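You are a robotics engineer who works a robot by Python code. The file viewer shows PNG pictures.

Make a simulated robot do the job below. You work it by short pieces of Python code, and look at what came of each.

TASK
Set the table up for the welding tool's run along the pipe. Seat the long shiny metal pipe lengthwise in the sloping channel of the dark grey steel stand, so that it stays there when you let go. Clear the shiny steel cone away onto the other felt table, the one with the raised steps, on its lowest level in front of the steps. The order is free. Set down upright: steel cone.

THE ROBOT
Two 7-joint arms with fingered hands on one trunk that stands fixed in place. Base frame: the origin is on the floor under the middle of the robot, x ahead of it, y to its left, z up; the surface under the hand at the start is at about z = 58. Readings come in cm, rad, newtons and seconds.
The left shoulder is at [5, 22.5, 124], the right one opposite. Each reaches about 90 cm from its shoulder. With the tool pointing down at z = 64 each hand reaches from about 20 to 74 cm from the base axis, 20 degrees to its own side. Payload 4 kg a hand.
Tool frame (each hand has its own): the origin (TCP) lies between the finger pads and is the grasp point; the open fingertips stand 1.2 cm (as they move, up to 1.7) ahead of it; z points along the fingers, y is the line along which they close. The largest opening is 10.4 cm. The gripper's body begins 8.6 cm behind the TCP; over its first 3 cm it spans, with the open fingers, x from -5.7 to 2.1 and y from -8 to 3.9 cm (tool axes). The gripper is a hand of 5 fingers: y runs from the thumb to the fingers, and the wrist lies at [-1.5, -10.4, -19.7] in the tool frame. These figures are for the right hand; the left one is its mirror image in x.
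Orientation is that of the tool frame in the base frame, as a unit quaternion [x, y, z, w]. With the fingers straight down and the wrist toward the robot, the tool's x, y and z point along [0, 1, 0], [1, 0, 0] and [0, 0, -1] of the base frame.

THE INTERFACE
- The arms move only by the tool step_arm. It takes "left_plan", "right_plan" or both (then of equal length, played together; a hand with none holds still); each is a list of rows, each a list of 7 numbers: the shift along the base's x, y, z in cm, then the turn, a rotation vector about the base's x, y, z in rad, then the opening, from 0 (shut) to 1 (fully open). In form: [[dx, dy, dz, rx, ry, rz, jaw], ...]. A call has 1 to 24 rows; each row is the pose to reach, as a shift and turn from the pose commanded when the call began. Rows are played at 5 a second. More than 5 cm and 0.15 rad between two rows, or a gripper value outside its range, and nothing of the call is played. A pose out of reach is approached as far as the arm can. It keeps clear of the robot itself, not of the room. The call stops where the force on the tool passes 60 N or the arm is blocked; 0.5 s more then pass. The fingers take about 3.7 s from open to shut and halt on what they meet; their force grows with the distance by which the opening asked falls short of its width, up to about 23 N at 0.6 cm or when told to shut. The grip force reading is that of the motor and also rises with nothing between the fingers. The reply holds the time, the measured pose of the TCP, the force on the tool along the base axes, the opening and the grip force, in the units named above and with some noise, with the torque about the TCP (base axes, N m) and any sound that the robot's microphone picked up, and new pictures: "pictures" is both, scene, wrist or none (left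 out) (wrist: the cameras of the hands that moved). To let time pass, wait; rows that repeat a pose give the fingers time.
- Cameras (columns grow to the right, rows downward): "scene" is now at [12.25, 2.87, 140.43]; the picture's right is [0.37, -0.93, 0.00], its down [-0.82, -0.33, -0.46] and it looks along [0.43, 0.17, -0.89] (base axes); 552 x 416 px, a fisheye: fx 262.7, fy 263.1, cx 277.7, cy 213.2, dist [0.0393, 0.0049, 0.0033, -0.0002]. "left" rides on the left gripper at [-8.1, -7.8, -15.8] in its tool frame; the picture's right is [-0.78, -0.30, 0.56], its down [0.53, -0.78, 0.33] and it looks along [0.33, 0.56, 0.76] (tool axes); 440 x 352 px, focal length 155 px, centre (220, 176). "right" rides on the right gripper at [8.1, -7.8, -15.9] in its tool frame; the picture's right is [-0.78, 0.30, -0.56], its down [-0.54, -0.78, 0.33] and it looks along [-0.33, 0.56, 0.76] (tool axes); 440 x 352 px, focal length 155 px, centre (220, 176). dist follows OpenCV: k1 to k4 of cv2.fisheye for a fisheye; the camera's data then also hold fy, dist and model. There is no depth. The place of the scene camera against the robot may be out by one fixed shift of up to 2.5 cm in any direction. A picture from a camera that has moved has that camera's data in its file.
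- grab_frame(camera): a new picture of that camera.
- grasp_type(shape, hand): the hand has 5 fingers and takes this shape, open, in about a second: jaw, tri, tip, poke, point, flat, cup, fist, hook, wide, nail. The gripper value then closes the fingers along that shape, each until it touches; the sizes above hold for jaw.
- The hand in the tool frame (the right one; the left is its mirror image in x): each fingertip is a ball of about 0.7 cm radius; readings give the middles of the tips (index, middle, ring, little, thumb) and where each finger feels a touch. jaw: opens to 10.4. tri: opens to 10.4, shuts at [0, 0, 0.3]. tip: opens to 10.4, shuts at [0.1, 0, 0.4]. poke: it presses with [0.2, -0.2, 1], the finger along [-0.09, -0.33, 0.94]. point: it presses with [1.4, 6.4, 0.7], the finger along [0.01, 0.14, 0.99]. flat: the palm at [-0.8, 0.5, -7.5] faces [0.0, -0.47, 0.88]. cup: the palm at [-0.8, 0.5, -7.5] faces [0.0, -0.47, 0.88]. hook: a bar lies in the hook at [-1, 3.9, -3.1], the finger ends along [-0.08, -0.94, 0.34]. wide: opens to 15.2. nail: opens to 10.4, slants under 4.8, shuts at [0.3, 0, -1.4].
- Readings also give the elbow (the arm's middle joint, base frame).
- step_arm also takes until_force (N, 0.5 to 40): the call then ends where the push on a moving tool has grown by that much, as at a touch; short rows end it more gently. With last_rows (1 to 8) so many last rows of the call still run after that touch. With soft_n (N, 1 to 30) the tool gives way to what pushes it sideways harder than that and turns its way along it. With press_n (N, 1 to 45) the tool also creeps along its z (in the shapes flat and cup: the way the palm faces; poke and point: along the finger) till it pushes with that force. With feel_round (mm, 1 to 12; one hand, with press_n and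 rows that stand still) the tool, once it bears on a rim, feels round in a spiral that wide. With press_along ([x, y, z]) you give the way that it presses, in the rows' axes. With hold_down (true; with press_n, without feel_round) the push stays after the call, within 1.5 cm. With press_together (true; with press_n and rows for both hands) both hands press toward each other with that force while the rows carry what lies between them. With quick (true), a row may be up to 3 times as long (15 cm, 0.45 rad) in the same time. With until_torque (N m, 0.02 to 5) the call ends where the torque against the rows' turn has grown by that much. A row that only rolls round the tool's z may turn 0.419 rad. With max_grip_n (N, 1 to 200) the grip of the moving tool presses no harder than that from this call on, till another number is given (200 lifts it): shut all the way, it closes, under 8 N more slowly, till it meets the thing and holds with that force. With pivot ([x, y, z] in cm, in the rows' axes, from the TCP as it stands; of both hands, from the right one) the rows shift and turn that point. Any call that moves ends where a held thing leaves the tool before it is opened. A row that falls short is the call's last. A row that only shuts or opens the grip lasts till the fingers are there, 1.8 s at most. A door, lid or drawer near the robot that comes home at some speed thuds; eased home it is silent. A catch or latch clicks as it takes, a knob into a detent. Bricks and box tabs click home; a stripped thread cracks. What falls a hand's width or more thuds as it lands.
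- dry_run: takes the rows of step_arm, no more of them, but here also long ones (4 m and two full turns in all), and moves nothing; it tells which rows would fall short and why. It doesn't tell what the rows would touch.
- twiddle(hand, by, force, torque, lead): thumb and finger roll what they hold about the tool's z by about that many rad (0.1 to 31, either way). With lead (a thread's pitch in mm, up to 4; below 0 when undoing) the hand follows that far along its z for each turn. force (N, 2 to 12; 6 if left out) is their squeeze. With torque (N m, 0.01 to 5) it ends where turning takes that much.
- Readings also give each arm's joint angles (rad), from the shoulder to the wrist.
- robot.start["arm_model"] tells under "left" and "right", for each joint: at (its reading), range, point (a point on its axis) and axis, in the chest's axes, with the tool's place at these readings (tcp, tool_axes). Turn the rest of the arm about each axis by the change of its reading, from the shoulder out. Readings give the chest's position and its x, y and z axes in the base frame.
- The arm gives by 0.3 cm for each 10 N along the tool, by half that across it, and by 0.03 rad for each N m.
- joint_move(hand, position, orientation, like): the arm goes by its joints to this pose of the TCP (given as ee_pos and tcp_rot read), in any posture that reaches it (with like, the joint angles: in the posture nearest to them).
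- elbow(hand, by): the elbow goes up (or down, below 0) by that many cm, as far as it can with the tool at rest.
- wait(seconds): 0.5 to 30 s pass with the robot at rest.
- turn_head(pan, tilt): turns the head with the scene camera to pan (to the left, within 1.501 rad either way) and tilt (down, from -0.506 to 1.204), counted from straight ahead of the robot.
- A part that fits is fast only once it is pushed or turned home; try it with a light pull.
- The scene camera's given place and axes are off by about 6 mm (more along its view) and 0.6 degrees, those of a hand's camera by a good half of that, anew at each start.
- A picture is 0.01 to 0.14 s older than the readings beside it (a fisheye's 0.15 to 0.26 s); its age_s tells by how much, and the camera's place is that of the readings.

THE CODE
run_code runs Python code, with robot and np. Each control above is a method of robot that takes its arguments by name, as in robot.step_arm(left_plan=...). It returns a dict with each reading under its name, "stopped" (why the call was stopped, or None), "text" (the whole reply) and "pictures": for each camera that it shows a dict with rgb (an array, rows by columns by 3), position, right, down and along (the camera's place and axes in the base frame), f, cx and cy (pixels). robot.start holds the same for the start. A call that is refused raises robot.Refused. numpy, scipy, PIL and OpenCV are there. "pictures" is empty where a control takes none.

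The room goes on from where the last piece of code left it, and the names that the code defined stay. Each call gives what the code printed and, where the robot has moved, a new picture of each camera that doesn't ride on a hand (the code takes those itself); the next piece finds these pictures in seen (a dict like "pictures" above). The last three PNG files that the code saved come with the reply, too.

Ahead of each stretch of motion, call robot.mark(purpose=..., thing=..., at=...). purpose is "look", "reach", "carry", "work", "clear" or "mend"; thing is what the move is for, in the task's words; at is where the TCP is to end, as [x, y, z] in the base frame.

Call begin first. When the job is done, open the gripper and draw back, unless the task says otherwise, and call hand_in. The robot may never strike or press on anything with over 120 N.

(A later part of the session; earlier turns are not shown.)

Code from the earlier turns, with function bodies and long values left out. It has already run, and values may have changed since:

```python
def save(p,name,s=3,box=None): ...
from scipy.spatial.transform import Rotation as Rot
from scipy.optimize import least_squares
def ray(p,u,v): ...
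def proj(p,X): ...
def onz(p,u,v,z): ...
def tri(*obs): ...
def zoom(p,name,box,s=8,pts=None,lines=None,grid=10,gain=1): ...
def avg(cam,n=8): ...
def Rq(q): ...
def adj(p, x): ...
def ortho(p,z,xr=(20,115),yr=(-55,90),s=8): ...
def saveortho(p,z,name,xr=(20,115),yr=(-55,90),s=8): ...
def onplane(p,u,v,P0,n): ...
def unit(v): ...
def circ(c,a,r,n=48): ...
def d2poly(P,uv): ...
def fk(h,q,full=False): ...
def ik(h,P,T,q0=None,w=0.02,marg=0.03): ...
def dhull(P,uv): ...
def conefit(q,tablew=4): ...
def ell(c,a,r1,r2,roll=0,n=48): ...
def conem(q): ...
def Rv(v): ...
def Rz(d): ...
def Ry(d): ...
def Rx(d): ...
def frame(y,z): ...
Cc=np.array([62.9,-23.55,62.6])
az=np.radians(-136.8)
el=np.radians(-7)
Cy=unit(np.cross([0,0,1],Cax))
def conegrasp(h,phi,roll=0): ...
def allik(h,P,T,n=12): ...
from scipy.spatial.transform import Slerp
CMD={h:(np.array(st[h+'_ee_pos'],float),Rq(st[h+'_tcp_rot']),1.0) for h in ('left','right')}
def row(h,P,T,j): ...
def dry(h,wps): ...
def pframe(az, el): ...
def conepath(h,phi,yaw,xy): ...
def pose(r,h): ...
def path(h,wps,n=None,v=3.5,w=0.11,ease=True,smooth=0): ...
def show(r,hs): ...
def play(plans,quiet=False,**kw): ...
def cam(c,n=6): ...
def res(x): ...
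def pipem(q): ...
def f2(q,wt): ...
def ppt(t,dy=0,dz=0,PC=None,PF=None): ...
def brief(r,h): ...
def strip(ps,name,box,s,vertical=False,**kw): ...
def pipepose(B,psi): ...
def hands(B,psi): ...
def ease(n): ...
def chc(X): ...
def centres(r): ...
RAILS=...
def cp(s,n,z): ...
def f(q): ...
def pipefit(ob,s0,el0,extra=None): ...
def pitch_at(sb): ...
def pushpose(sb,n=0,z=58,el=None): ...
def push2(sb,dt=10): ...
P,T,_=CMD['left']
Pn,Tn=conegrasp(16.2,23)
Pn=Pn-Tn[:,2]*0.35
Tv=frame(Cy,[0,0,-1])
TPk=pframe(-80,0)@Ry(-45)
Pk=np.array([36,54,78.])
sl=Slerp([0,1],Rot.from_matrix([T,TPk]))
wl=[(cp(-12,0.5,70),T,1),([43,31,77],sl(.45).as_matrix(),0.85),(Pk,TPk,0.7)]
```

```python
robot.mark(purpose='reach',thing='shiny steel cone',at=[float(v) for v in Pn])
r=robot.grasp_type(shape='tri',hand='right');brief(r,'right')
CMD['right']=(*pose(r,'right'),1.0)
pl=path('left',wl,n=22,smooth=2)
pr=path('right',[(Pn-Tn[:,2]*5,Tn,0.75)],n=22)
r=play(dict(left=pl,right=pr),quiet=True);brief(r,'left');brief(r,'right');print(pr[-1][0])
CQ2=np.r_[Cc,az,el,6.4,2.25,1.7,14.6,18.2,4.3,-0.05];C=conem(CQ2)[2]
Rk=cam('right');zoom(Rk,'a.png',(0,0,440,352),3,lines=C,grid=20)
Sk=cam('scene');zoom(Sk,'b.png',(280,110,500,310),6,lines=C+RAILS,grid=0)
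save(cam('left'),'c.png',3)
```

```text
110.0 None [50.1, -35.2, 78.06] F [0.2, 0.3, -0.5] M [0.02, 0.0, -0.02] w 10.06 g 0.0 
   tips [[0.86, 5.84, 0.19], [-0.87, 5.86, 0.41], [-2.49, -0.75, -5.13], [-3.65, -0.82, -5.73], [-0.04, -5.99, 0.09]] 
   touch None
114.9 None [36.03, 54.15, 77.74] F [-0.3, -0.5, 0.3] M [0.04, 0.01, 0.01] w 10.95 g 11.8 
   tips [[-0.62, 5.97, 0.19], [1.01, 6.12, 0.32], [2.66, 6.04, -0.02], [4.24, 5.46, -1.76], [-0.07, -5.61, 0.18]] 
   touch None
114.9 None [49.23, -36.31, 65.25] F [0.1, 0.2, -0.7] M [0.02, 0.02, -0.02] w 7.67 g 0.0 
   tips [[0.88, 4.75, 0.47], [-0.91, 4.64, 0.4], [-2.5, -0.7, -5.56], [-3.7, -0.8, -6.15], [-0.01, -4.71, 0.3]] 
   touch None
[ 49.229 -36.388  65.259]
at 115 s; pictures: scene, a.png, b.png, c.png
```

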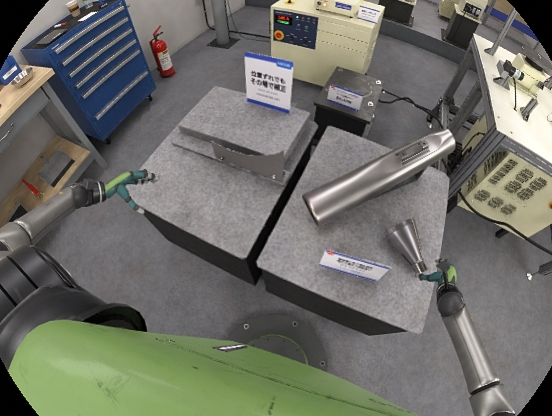

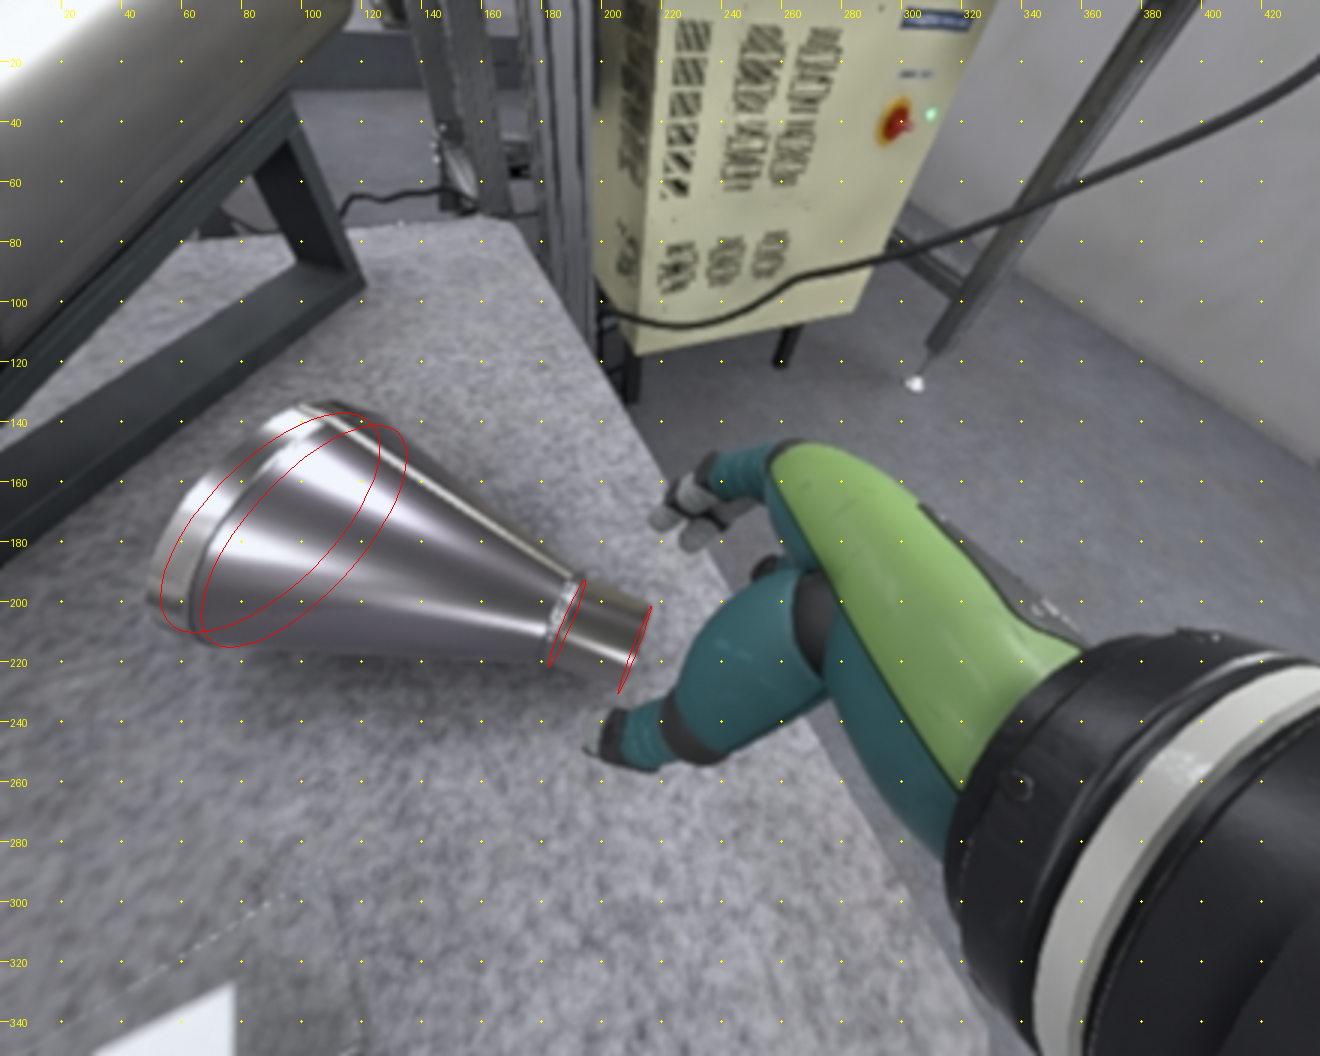

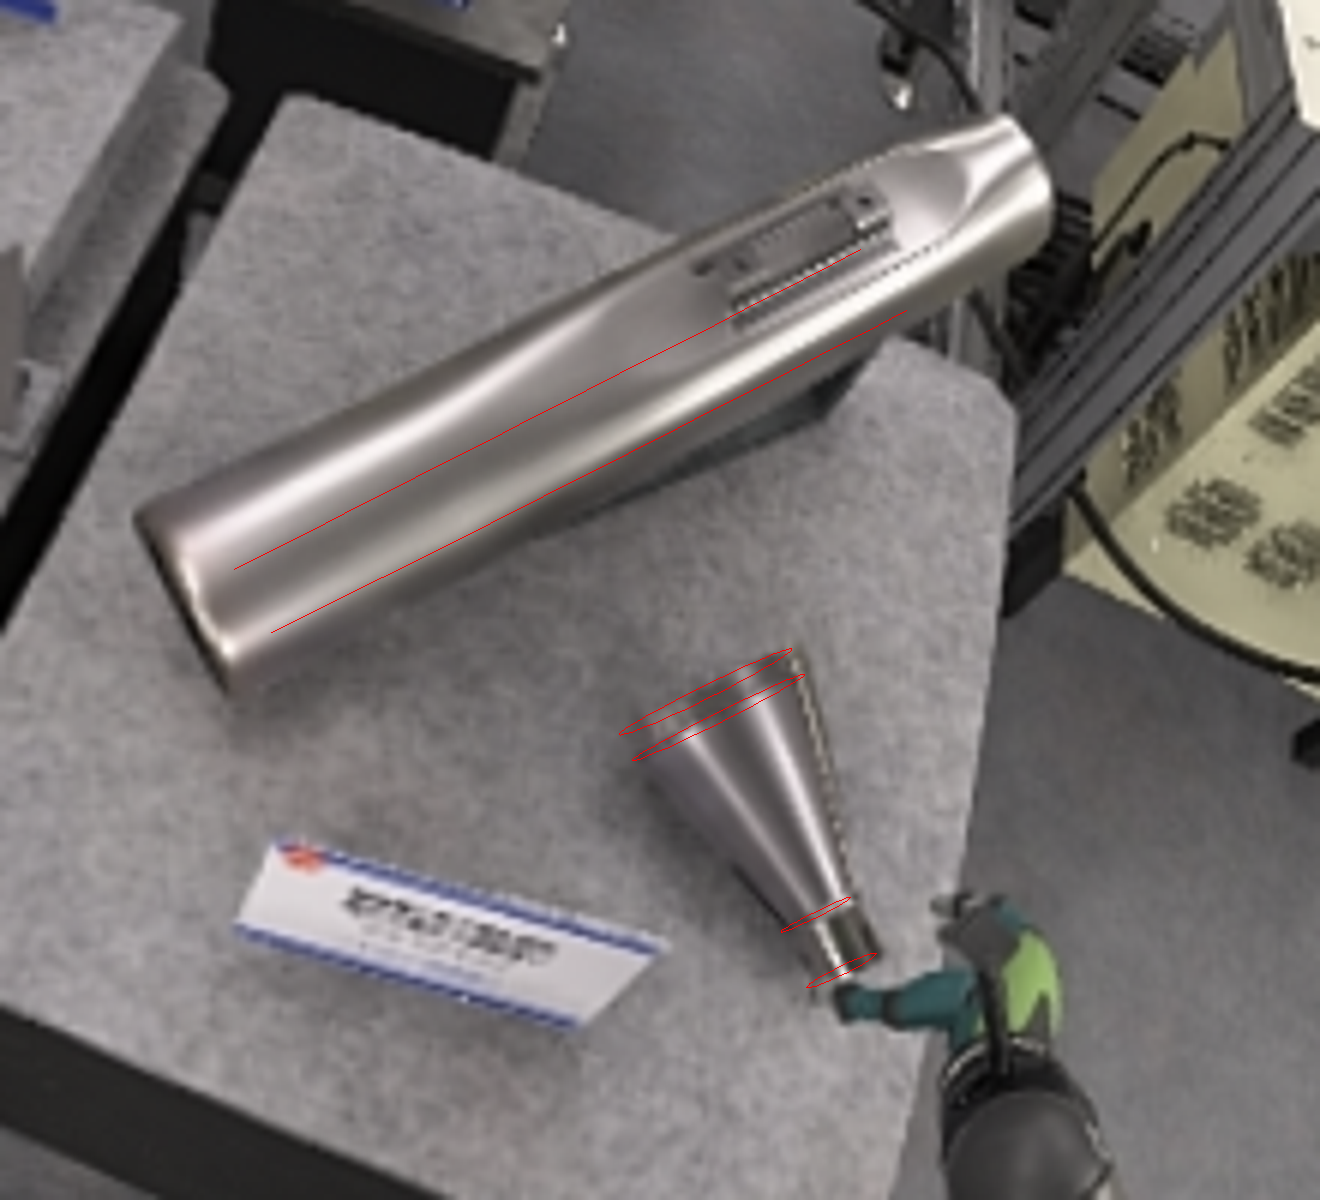

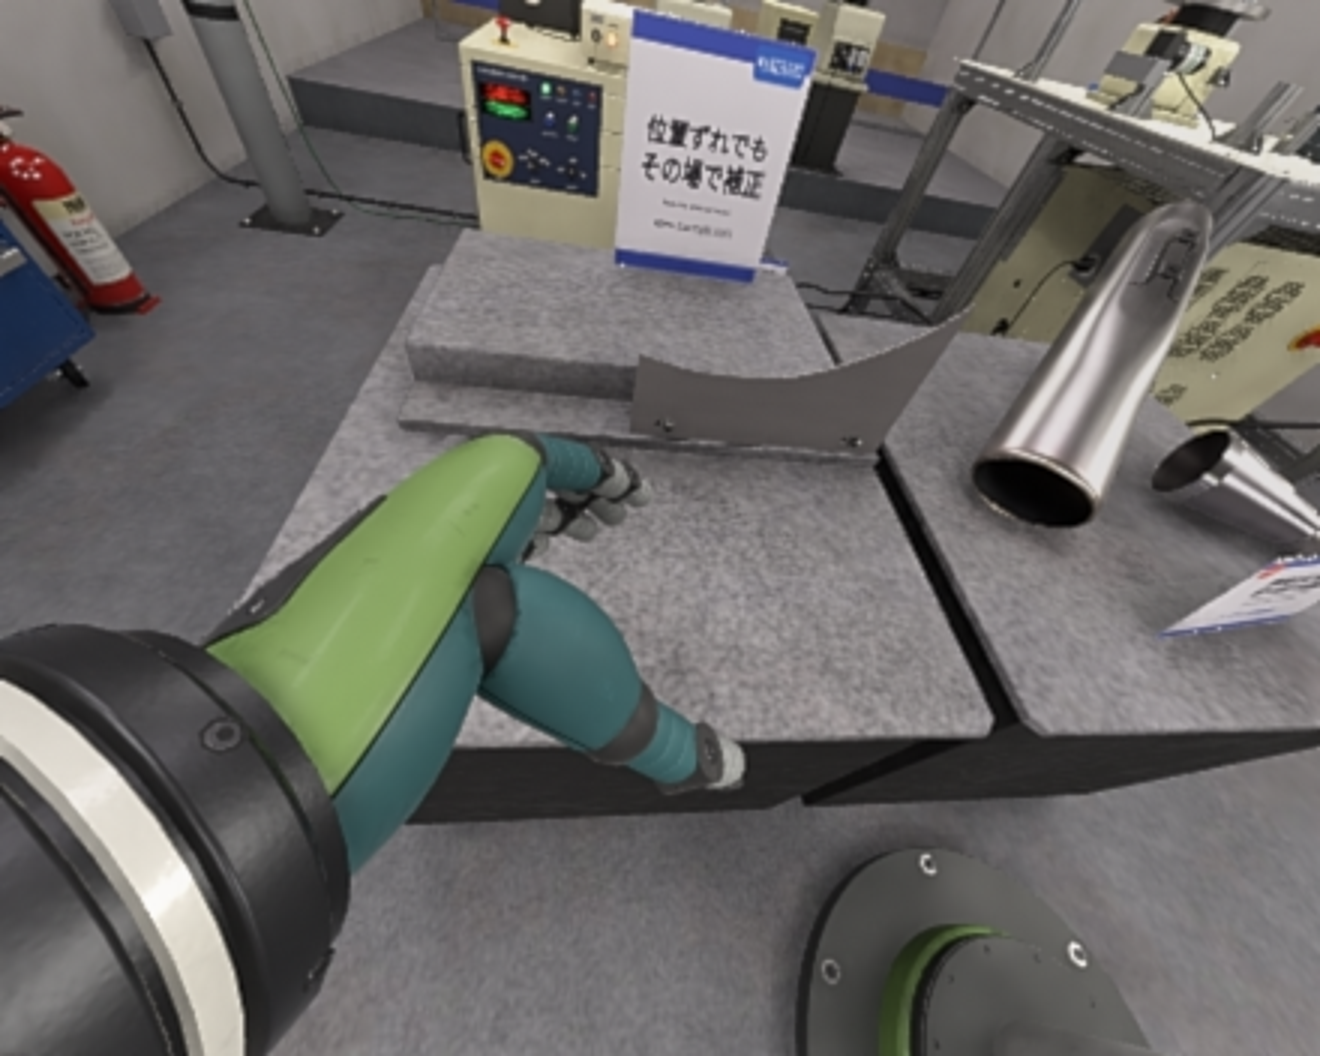

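```python
def conefit2(q):
    r=conefit(q,3);c,ax,C=conem(q)
    up=lambda i: C[i][24:] if C[i][36,2]>C[i][12,2] else C[i][:25]
    for A,uvs in [(up(0),[(50,184),(56,171),(70,156.5),(90,138)]),(up(1),[(65,190),(72,177),(85,161)]),(up(2),[(186,211),(191,199)]),(up(3),[(211,219),(216,204)])]:
        P=proj(Rk,A);r+=[d2poly(P,np.array(uv))*0.7 for uv in uvs]
    for i,uvs in [(1,[(120,217.5),(160,219.5),(140,149.5),(170,173)]),(2,[(205,196),(195,227)])]:
        P=proj(Rk,np.r_[C[i],C[i+1]]);r+=[dhull(P,uv)*0.7 for uv in uvs]
    return r
s=least_squares(conefit2,CQ2,x_scale=[1,1,1,.05,.05,1,1,1,1,1,1,.1]);CQ3=s.x
print(CQ3,np.degrees(CQ3[3:5]),np.sqrt(np.mean(s.fun**2)),[round(c[:,2].min(),2) for c in conem(CQ3)[2]])
c,ax,C=conem(CQ3);print('neck mid',c+ax*(CQ3[8]+CQ3[9])/2)
zoom(Rk,'a.png',(30,120,240,250),6,lines=C,grid=10)
zoom(cam('left'),'b.png',(370,125,440,200),12,lines=C,grid=0)
```

```text
[ 62.943 -23.448  62.931  -2.38   -0.125   6.379   2.252   1.742  14.75   18.346   4.702  -0.088] [-136.39   -7.16] 0.5722135359124944 [np.float64(58.25), np.float64(58.03), np.float64(58.86), np.float64(58.41)]
neck mid [ 51.055 -34.773  60.868]
at 115 s; pictures: a.png, b.png
```

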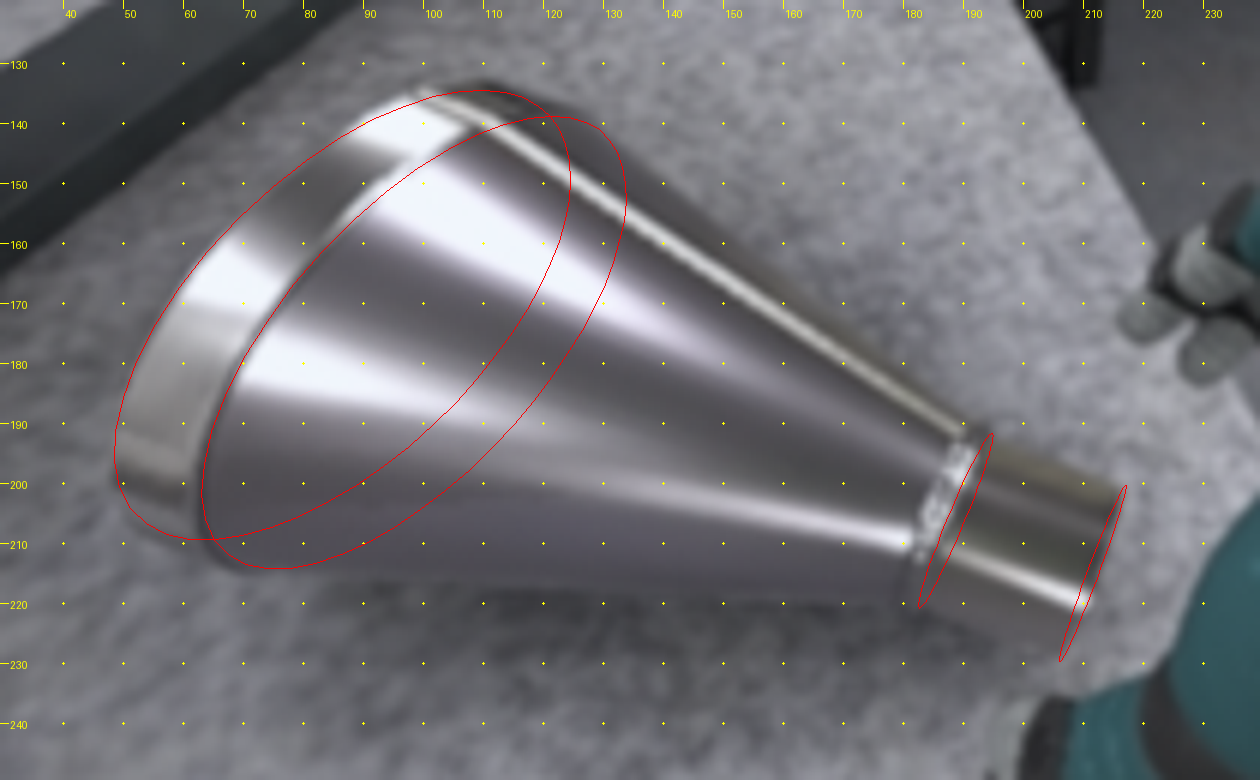

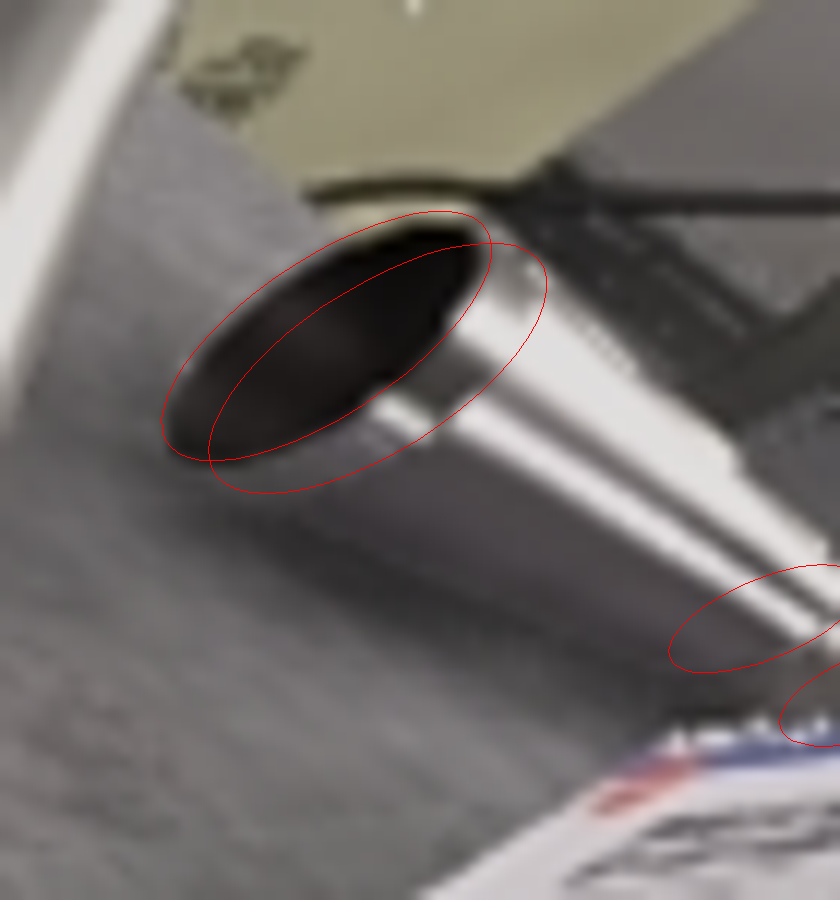

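```python
HP=16.0;PIN=c+ax*HP;PIN[2]=60.7;Pn=PIN-Tn[:,2]*0.4
r=play(dict(right=path('right',[(Pn,Tn,0.62)],v=1.0)),until_force=6,quiet=True);brief(r,'right')
if not r['stopped']:
    r=play(dict(right=[(Pn,Tn,0),(Pn,Tn,0)]),quiet=True);brief(r,'right')
Rk=cam('right');zoom(Rk,'a.png',(0,80,320,300),4,lines=C,grid=0)
zoom(cam('scene'),'b.png',(370,200,470,310),9,lines=C,grid=0)
```

```text
117.4 None [51.34, -34.68, 61.12] F [-0.8, -0.2, -0.8] M [0.04, 0.02, -0.01] w 6.44 g 0.1 
   tips [[0.86, 3.9, 0.38], [-0.9, 4.04, 0.42], [-2.49, -0.7, -5.6], [-3.7, -0.8, -6.15], [0.04, -4.13, 0.34]] 
   touch None
119.5 None [51.32, -34.68, 61.13] F [0.02, 0.07, 0.02] M [-0.01, -0.03, 0.01] w 3.7 g 23.0 
   tips [[0.9, 2.67, 0.35], [-0.91, 2.67, 0.42], [-2.44, -0.68, -6.16], [-3.67, -0.72, -6.72], [0.03, -2.7, 0.28]] 
   touch [[0.82, 2.29, 0.5], [-0.91, 2.26, 0.39], None, None, [-0.03, -2.13, 0.31]]
at 120 s; pictures: scene, a.png, b.png
```

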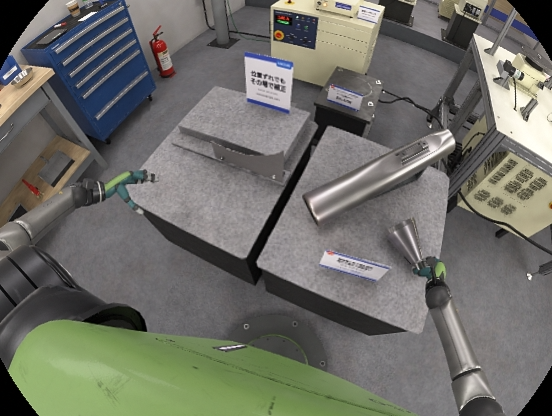

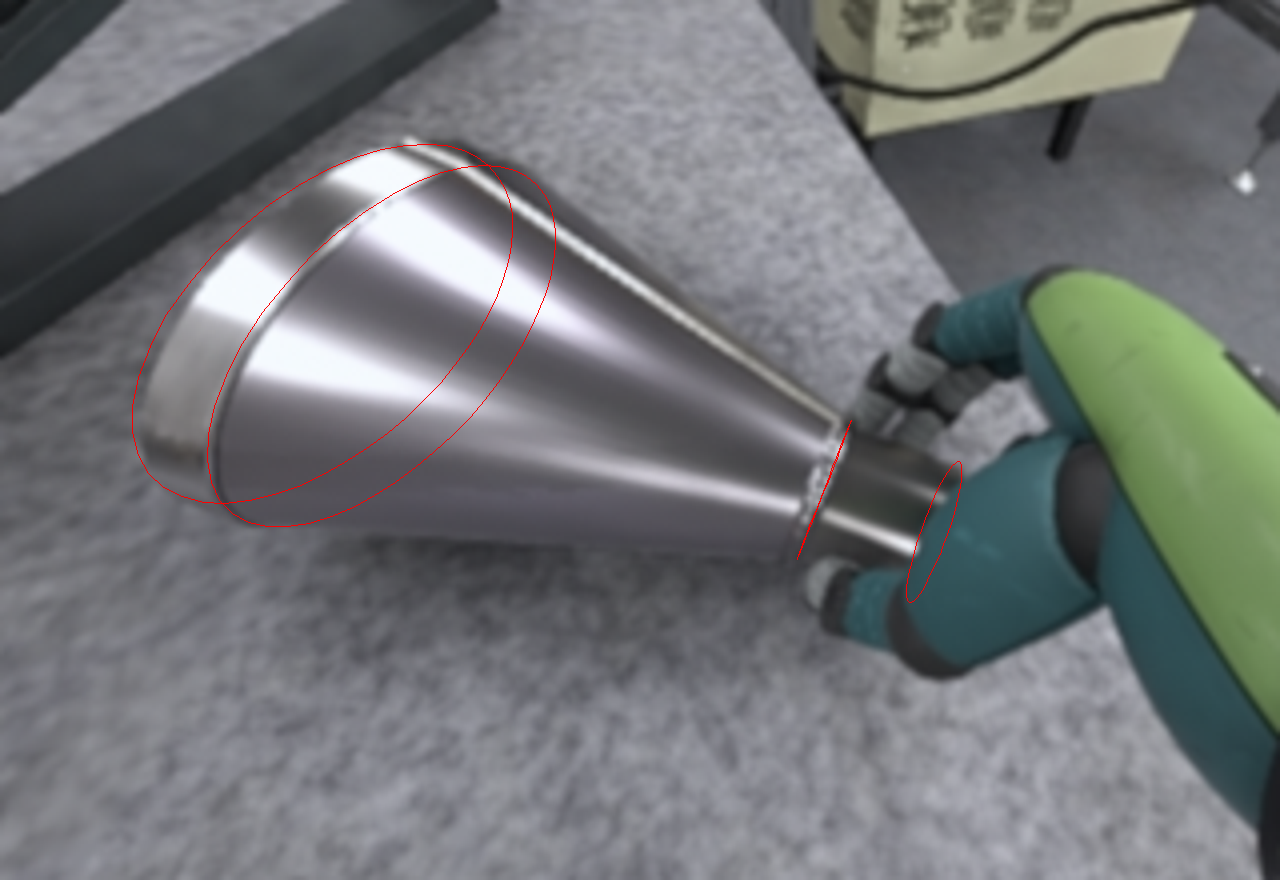

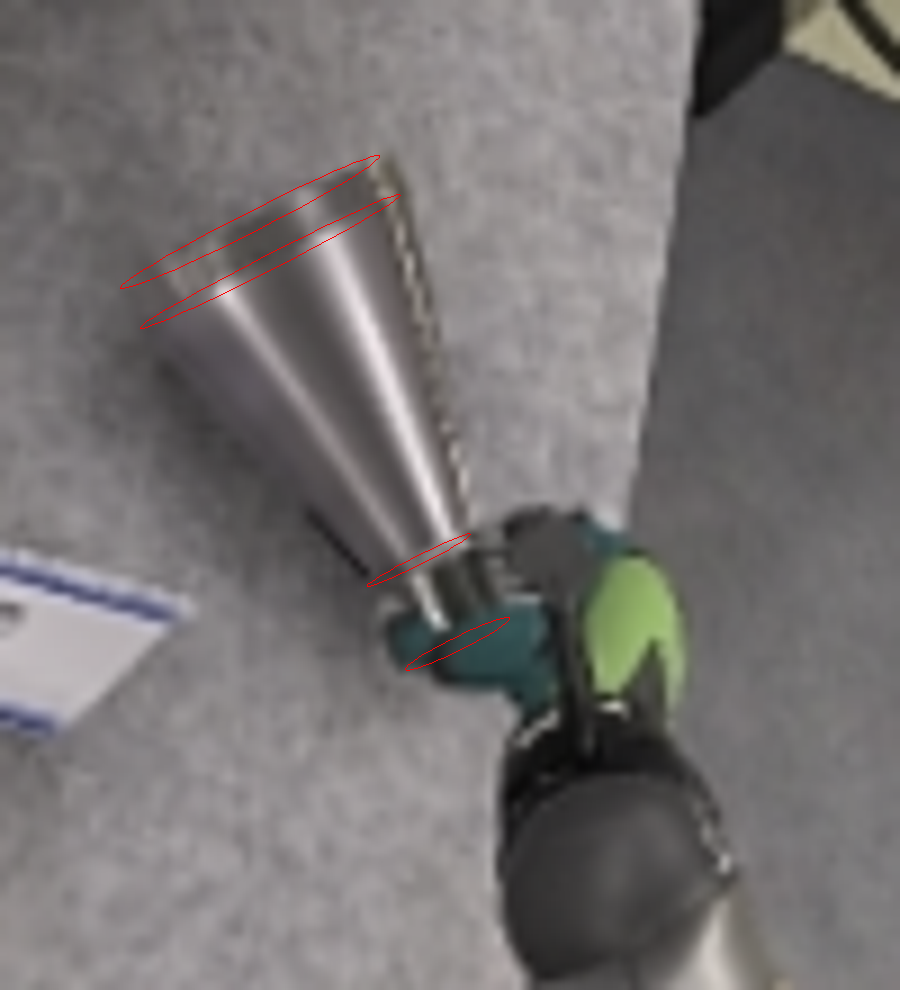

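```python
robot.mark(purpose='carry',thing='shiny steel cone',at=[46.,31.,74.4])
fw=-unit(ax*[1,1,0])
r=play(dict(right=path('right',[(Pn+[0,0,8]+fw*1.0,Tn,0)],v=1.0)),quiet=True);brief(r,'right')
def conelines(PIN,elev,yaw=0):
    a=Rz(yaw)@(-fw*np.cos(np.radians(elev))+np.array([0,0,np.sin(np.radians(elev))]))
    e1=Rz(yaw)@Cy;e2=np.cross(a,e1);t=np.linspace(0,2*np.pi,49)
    return [PIN+a*(h-HP)+A*np.outer(np.cos(t),e1)+B*np.outer(np.sin(t),e2) for h,A,B in ((0,6.3,4.65),(1.74,6.3,4.65),(14.6,2.22,2.22),(18.3,2.22,2.22))]
P,T=pose(r,'right');pin=P+T[:,2]*0.4
e=np.degrees(np.arcsin((pin[2]-58)/np.hypot(HP,4.65))-np.arctan2(4.65,HP));print(e)
CL=conelines(pin,e)
Rk=cam('right');zoom(Rk,'a.png',(0,60,320,320),4,lines=CL,grid=0)
zoom(cam('scene'),'b.png',(370,200,490,310),8,lines=CL,grid=0)
```

```text
122.3 None [51.98, -33.65, 69.05] F [0.2, -0.4, -2.2] M [-0.07, 0.05, -0.04] w 3.54 g 23.1 
   tips [[0.9, 2.47, 0.46], [-0.91, 2.67, 0.42], [-2.47, -0.49, -6.51], [-3.74, -0.65, -7.16], [0.03, -2.7, 0.28]] 
   touch [[0.78, 2.09, 0.46], [-0.91, 2.28, 0.35], None, None, [0.03, -2.19, 0.34]]
23.76217662789335
at 123 s; pictures: scene, a.png, b.png
```

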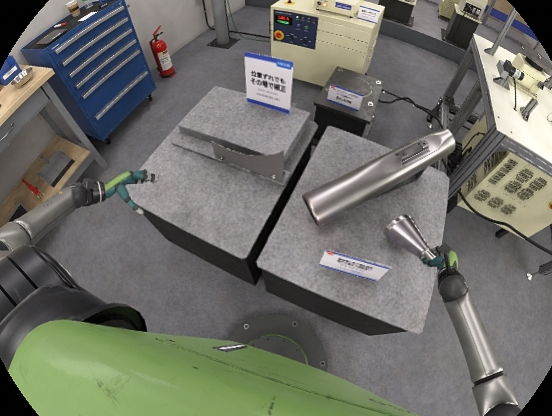

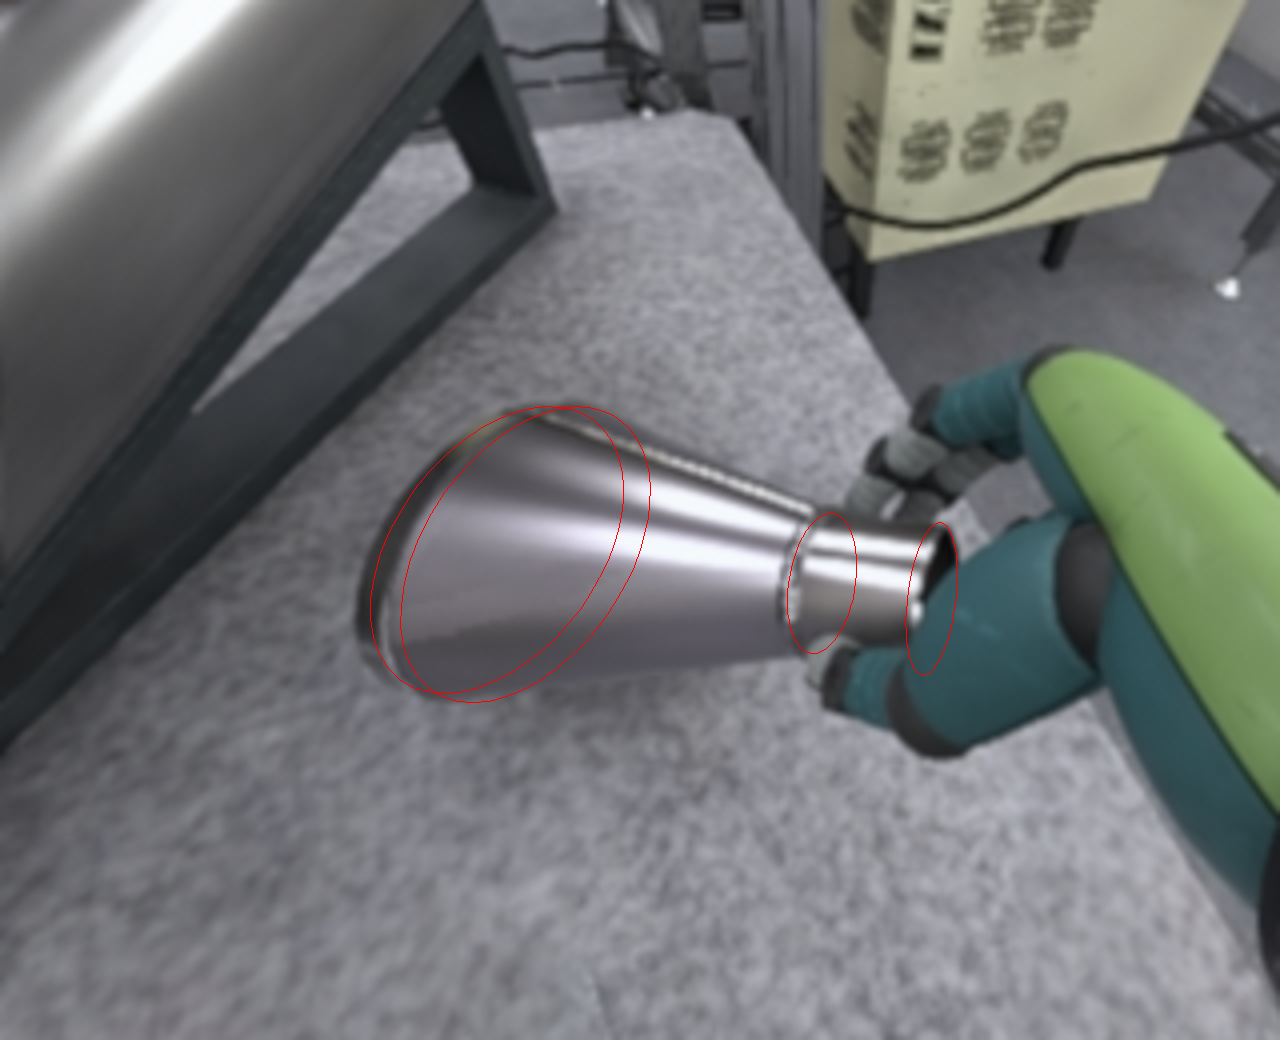

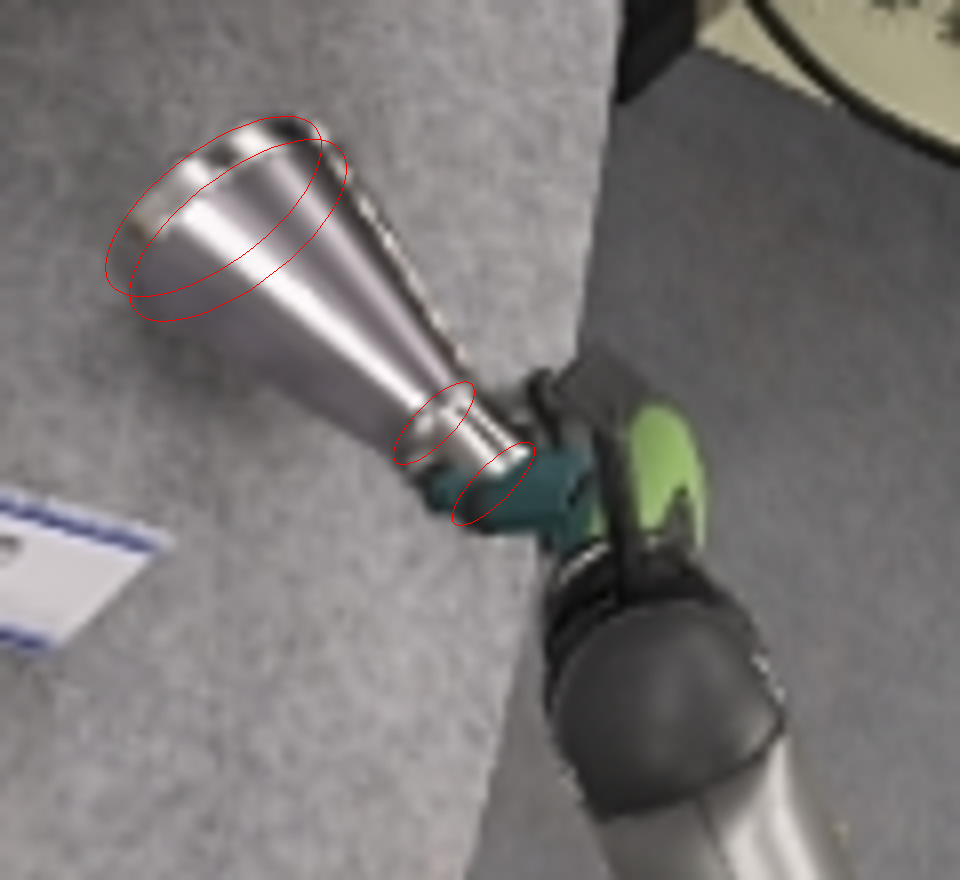

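```python
RA=16.8;piv0=pin+fw*np.sqrt(RA**2-(pin[2]-58)**2);piv0[2]=58
a0=np.degrees(np.arcsin((pin[2]-58)/RA));off=CMD['right'][0]-pin
def arc(a,R_=RA): return piv0+R_*(-fw*np.cos(np.radians(a))+np.array([0,0,np.sin(np.radians(a))]))+off
r=play(dict(right=[(arc(a),Tn,0) for a in a0+(82-a0)*ease(13)]),quiet=True);brief(r,'right')
P,T=pose(r,'right');pin=P+T[:,2]*0.4;HP=16.2
CL=conelines(pin,82-16)
Rk=cam('right');zoom(Rk,'a.png',(60,120,320,352),5,lines=CL,grid=0)
zoom(cam('scene'),'b.png',(370,190,490,300),8,lines=CL,grid=0)
zoom(cam('left'),'c.png',(370,115,440,200),10,lines=CL,grid=0)
```

```text
127.8 None [59.63, -26.54, 74.9] F [-0.3, -0.8, 1.1] M [-0.1, -0.05, 0.02] w 3.37 g 23.1 
   tips [[0.87, 1.9, 0.32], [-0.91, 2.67, 0.42], [-2.48, -0.42, -6.45], [-3.74, -0.65, -7.16], [0.2, -2.31, 0.18]] 
   touch [[0.46, 1.64, 0.22], [-0.83, 2.27, 0.46], None, None, [0.0, -1.81, 0.19]]
at 129 s; pictures: scene, a.png, b.png, c.png
```

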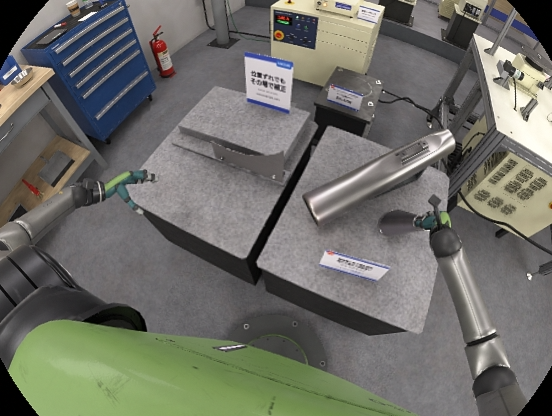

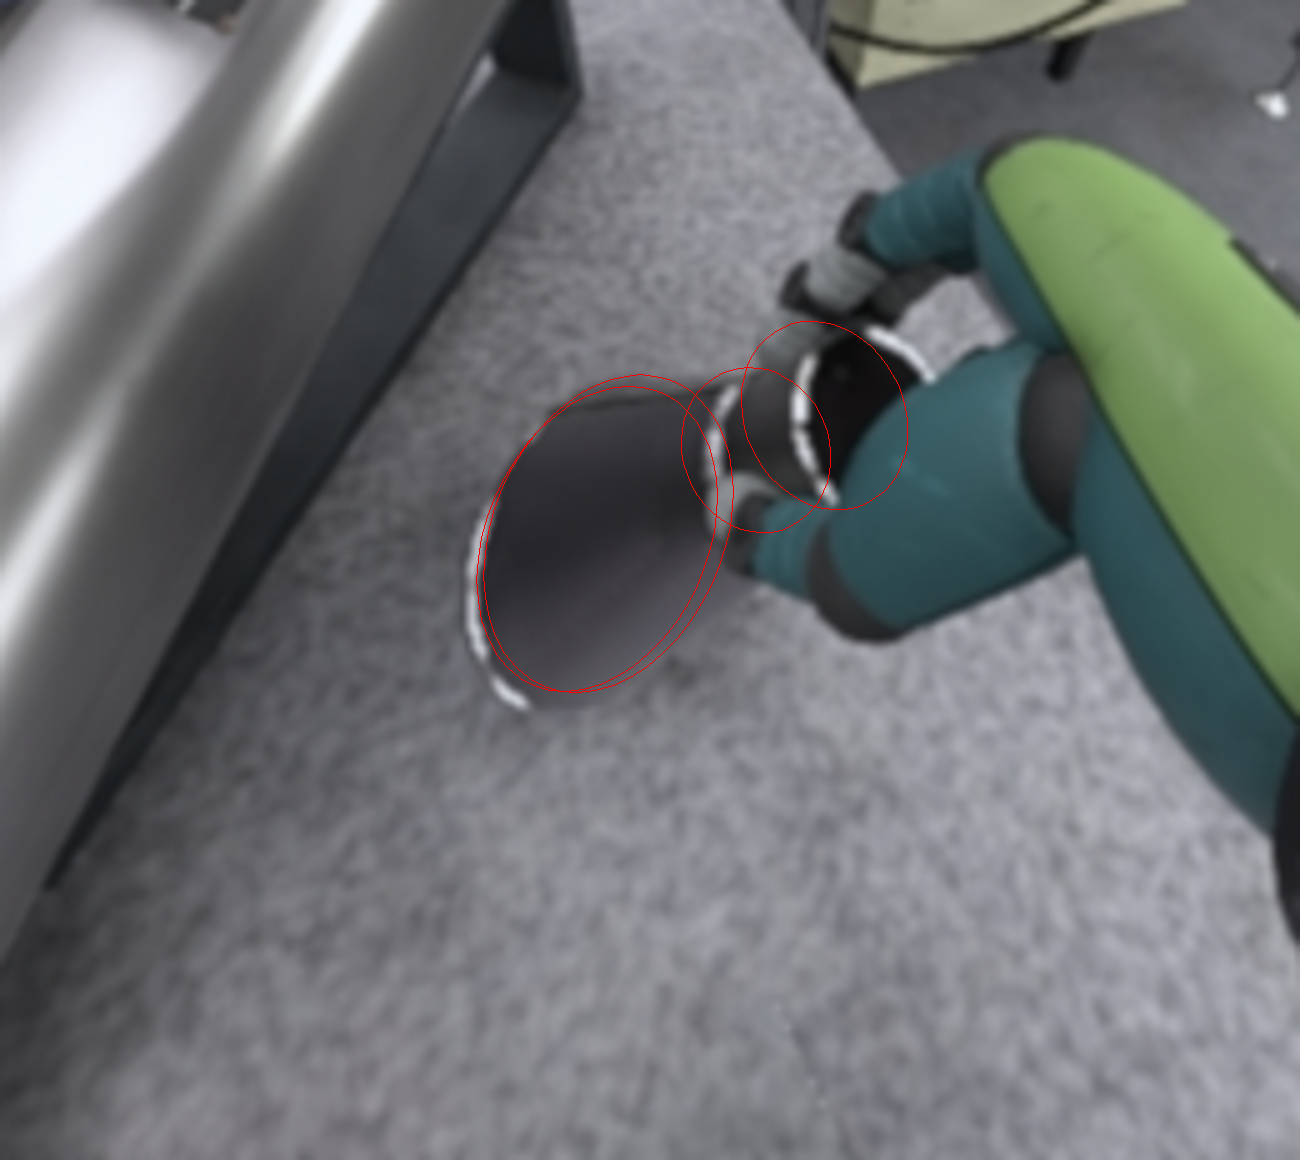

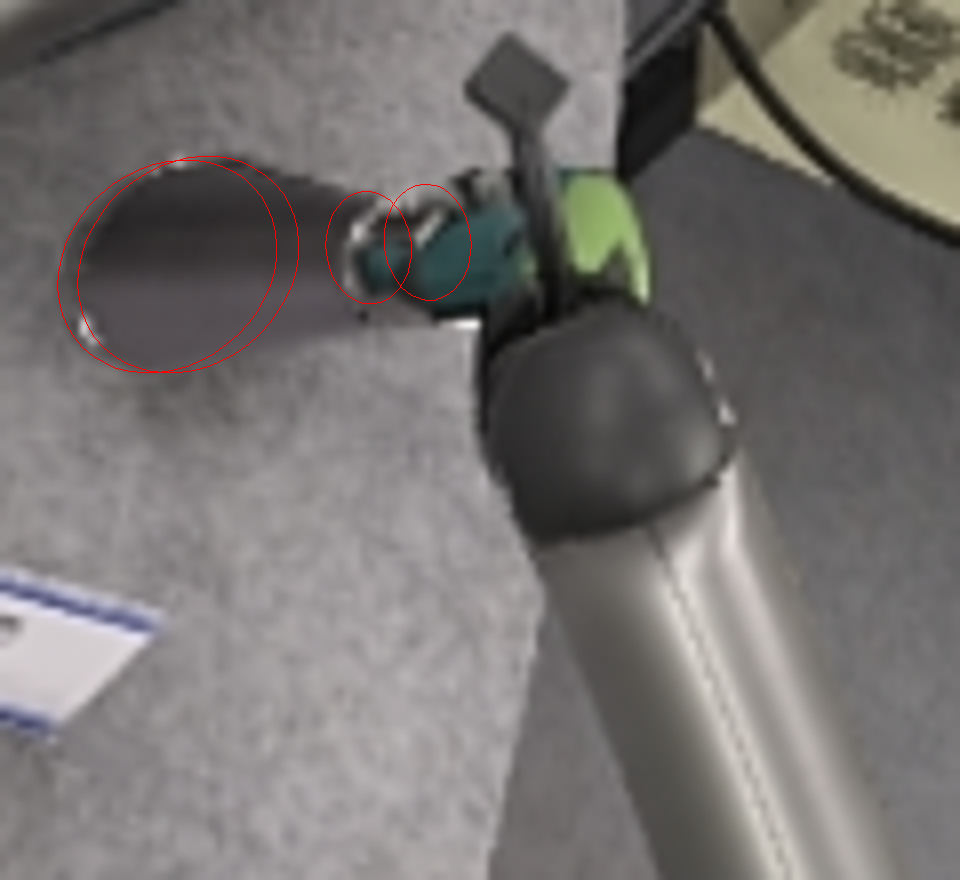

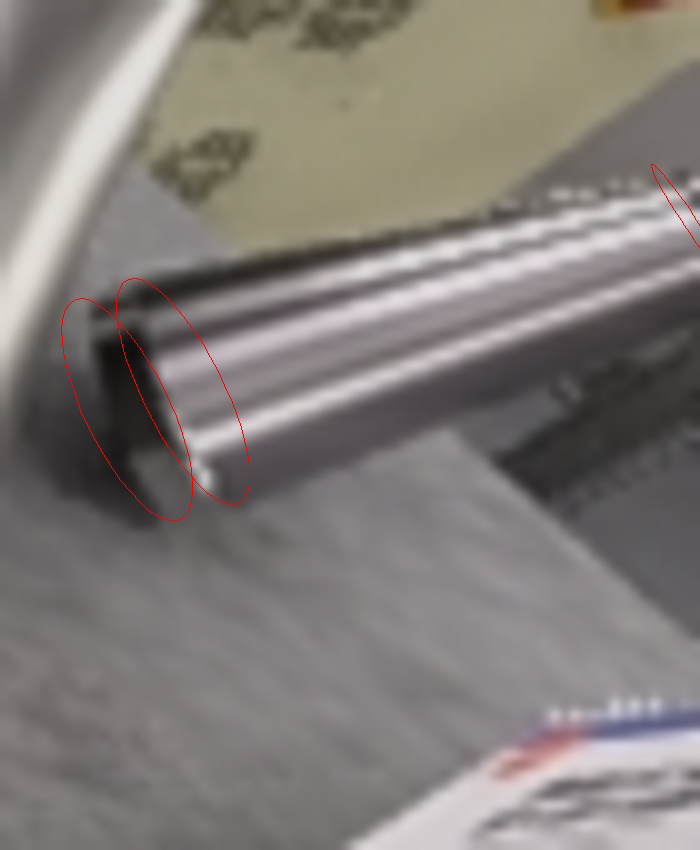

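```python
pr=[(arc(82+24*u,16.85)+fw*0.7*u,Tn,0) for u in ease(10)]
r=play(dict(right=pr),max_grip_n=8,quiet=True);brief(r,'right')
P,T=pose(r,'right');pin=P+T[:,2]*0.4
ctr=piv0+fw*4.65;print(ctr,pin)
CL=conelines(ctr+[0,0,HP],90)
Rk=cam('right');zoom(Rk,'a.png',(100,120,320,352),5,lines=CL,grid=10)
Sk=cam('scene');zoom(Sk,'b.png',(360,170,480,280),8,lines=CL,grid=10)
zoom(cam('left'),'c.png',(370,105,440,190),10,lines=CL,grid=0)
```

```text
132.9 None [65.34, -21.16, 74.57] F [-0.1, 1.8, 2.6] M [-0.02, -0.02, 0.0] w 3.74 g 8.0 
   tips [[0.8, 2.17, 0.32], [-0.76, 2.64, 0.26], [-2.48, -0.42, -6.45], [-3.74, -0.65, -7.16], [-0.09, -2.62, 0.36]] 
   touch [None, [-0.9, 2.08, 0.29], None, None, [-0.28, -2.12, 0.26]]
[ 64.868 -21.374  58.   ] [ 65.486 -21.022  74.224]
at 134 s; pictures: scene, a.png, b.png, c.png
```

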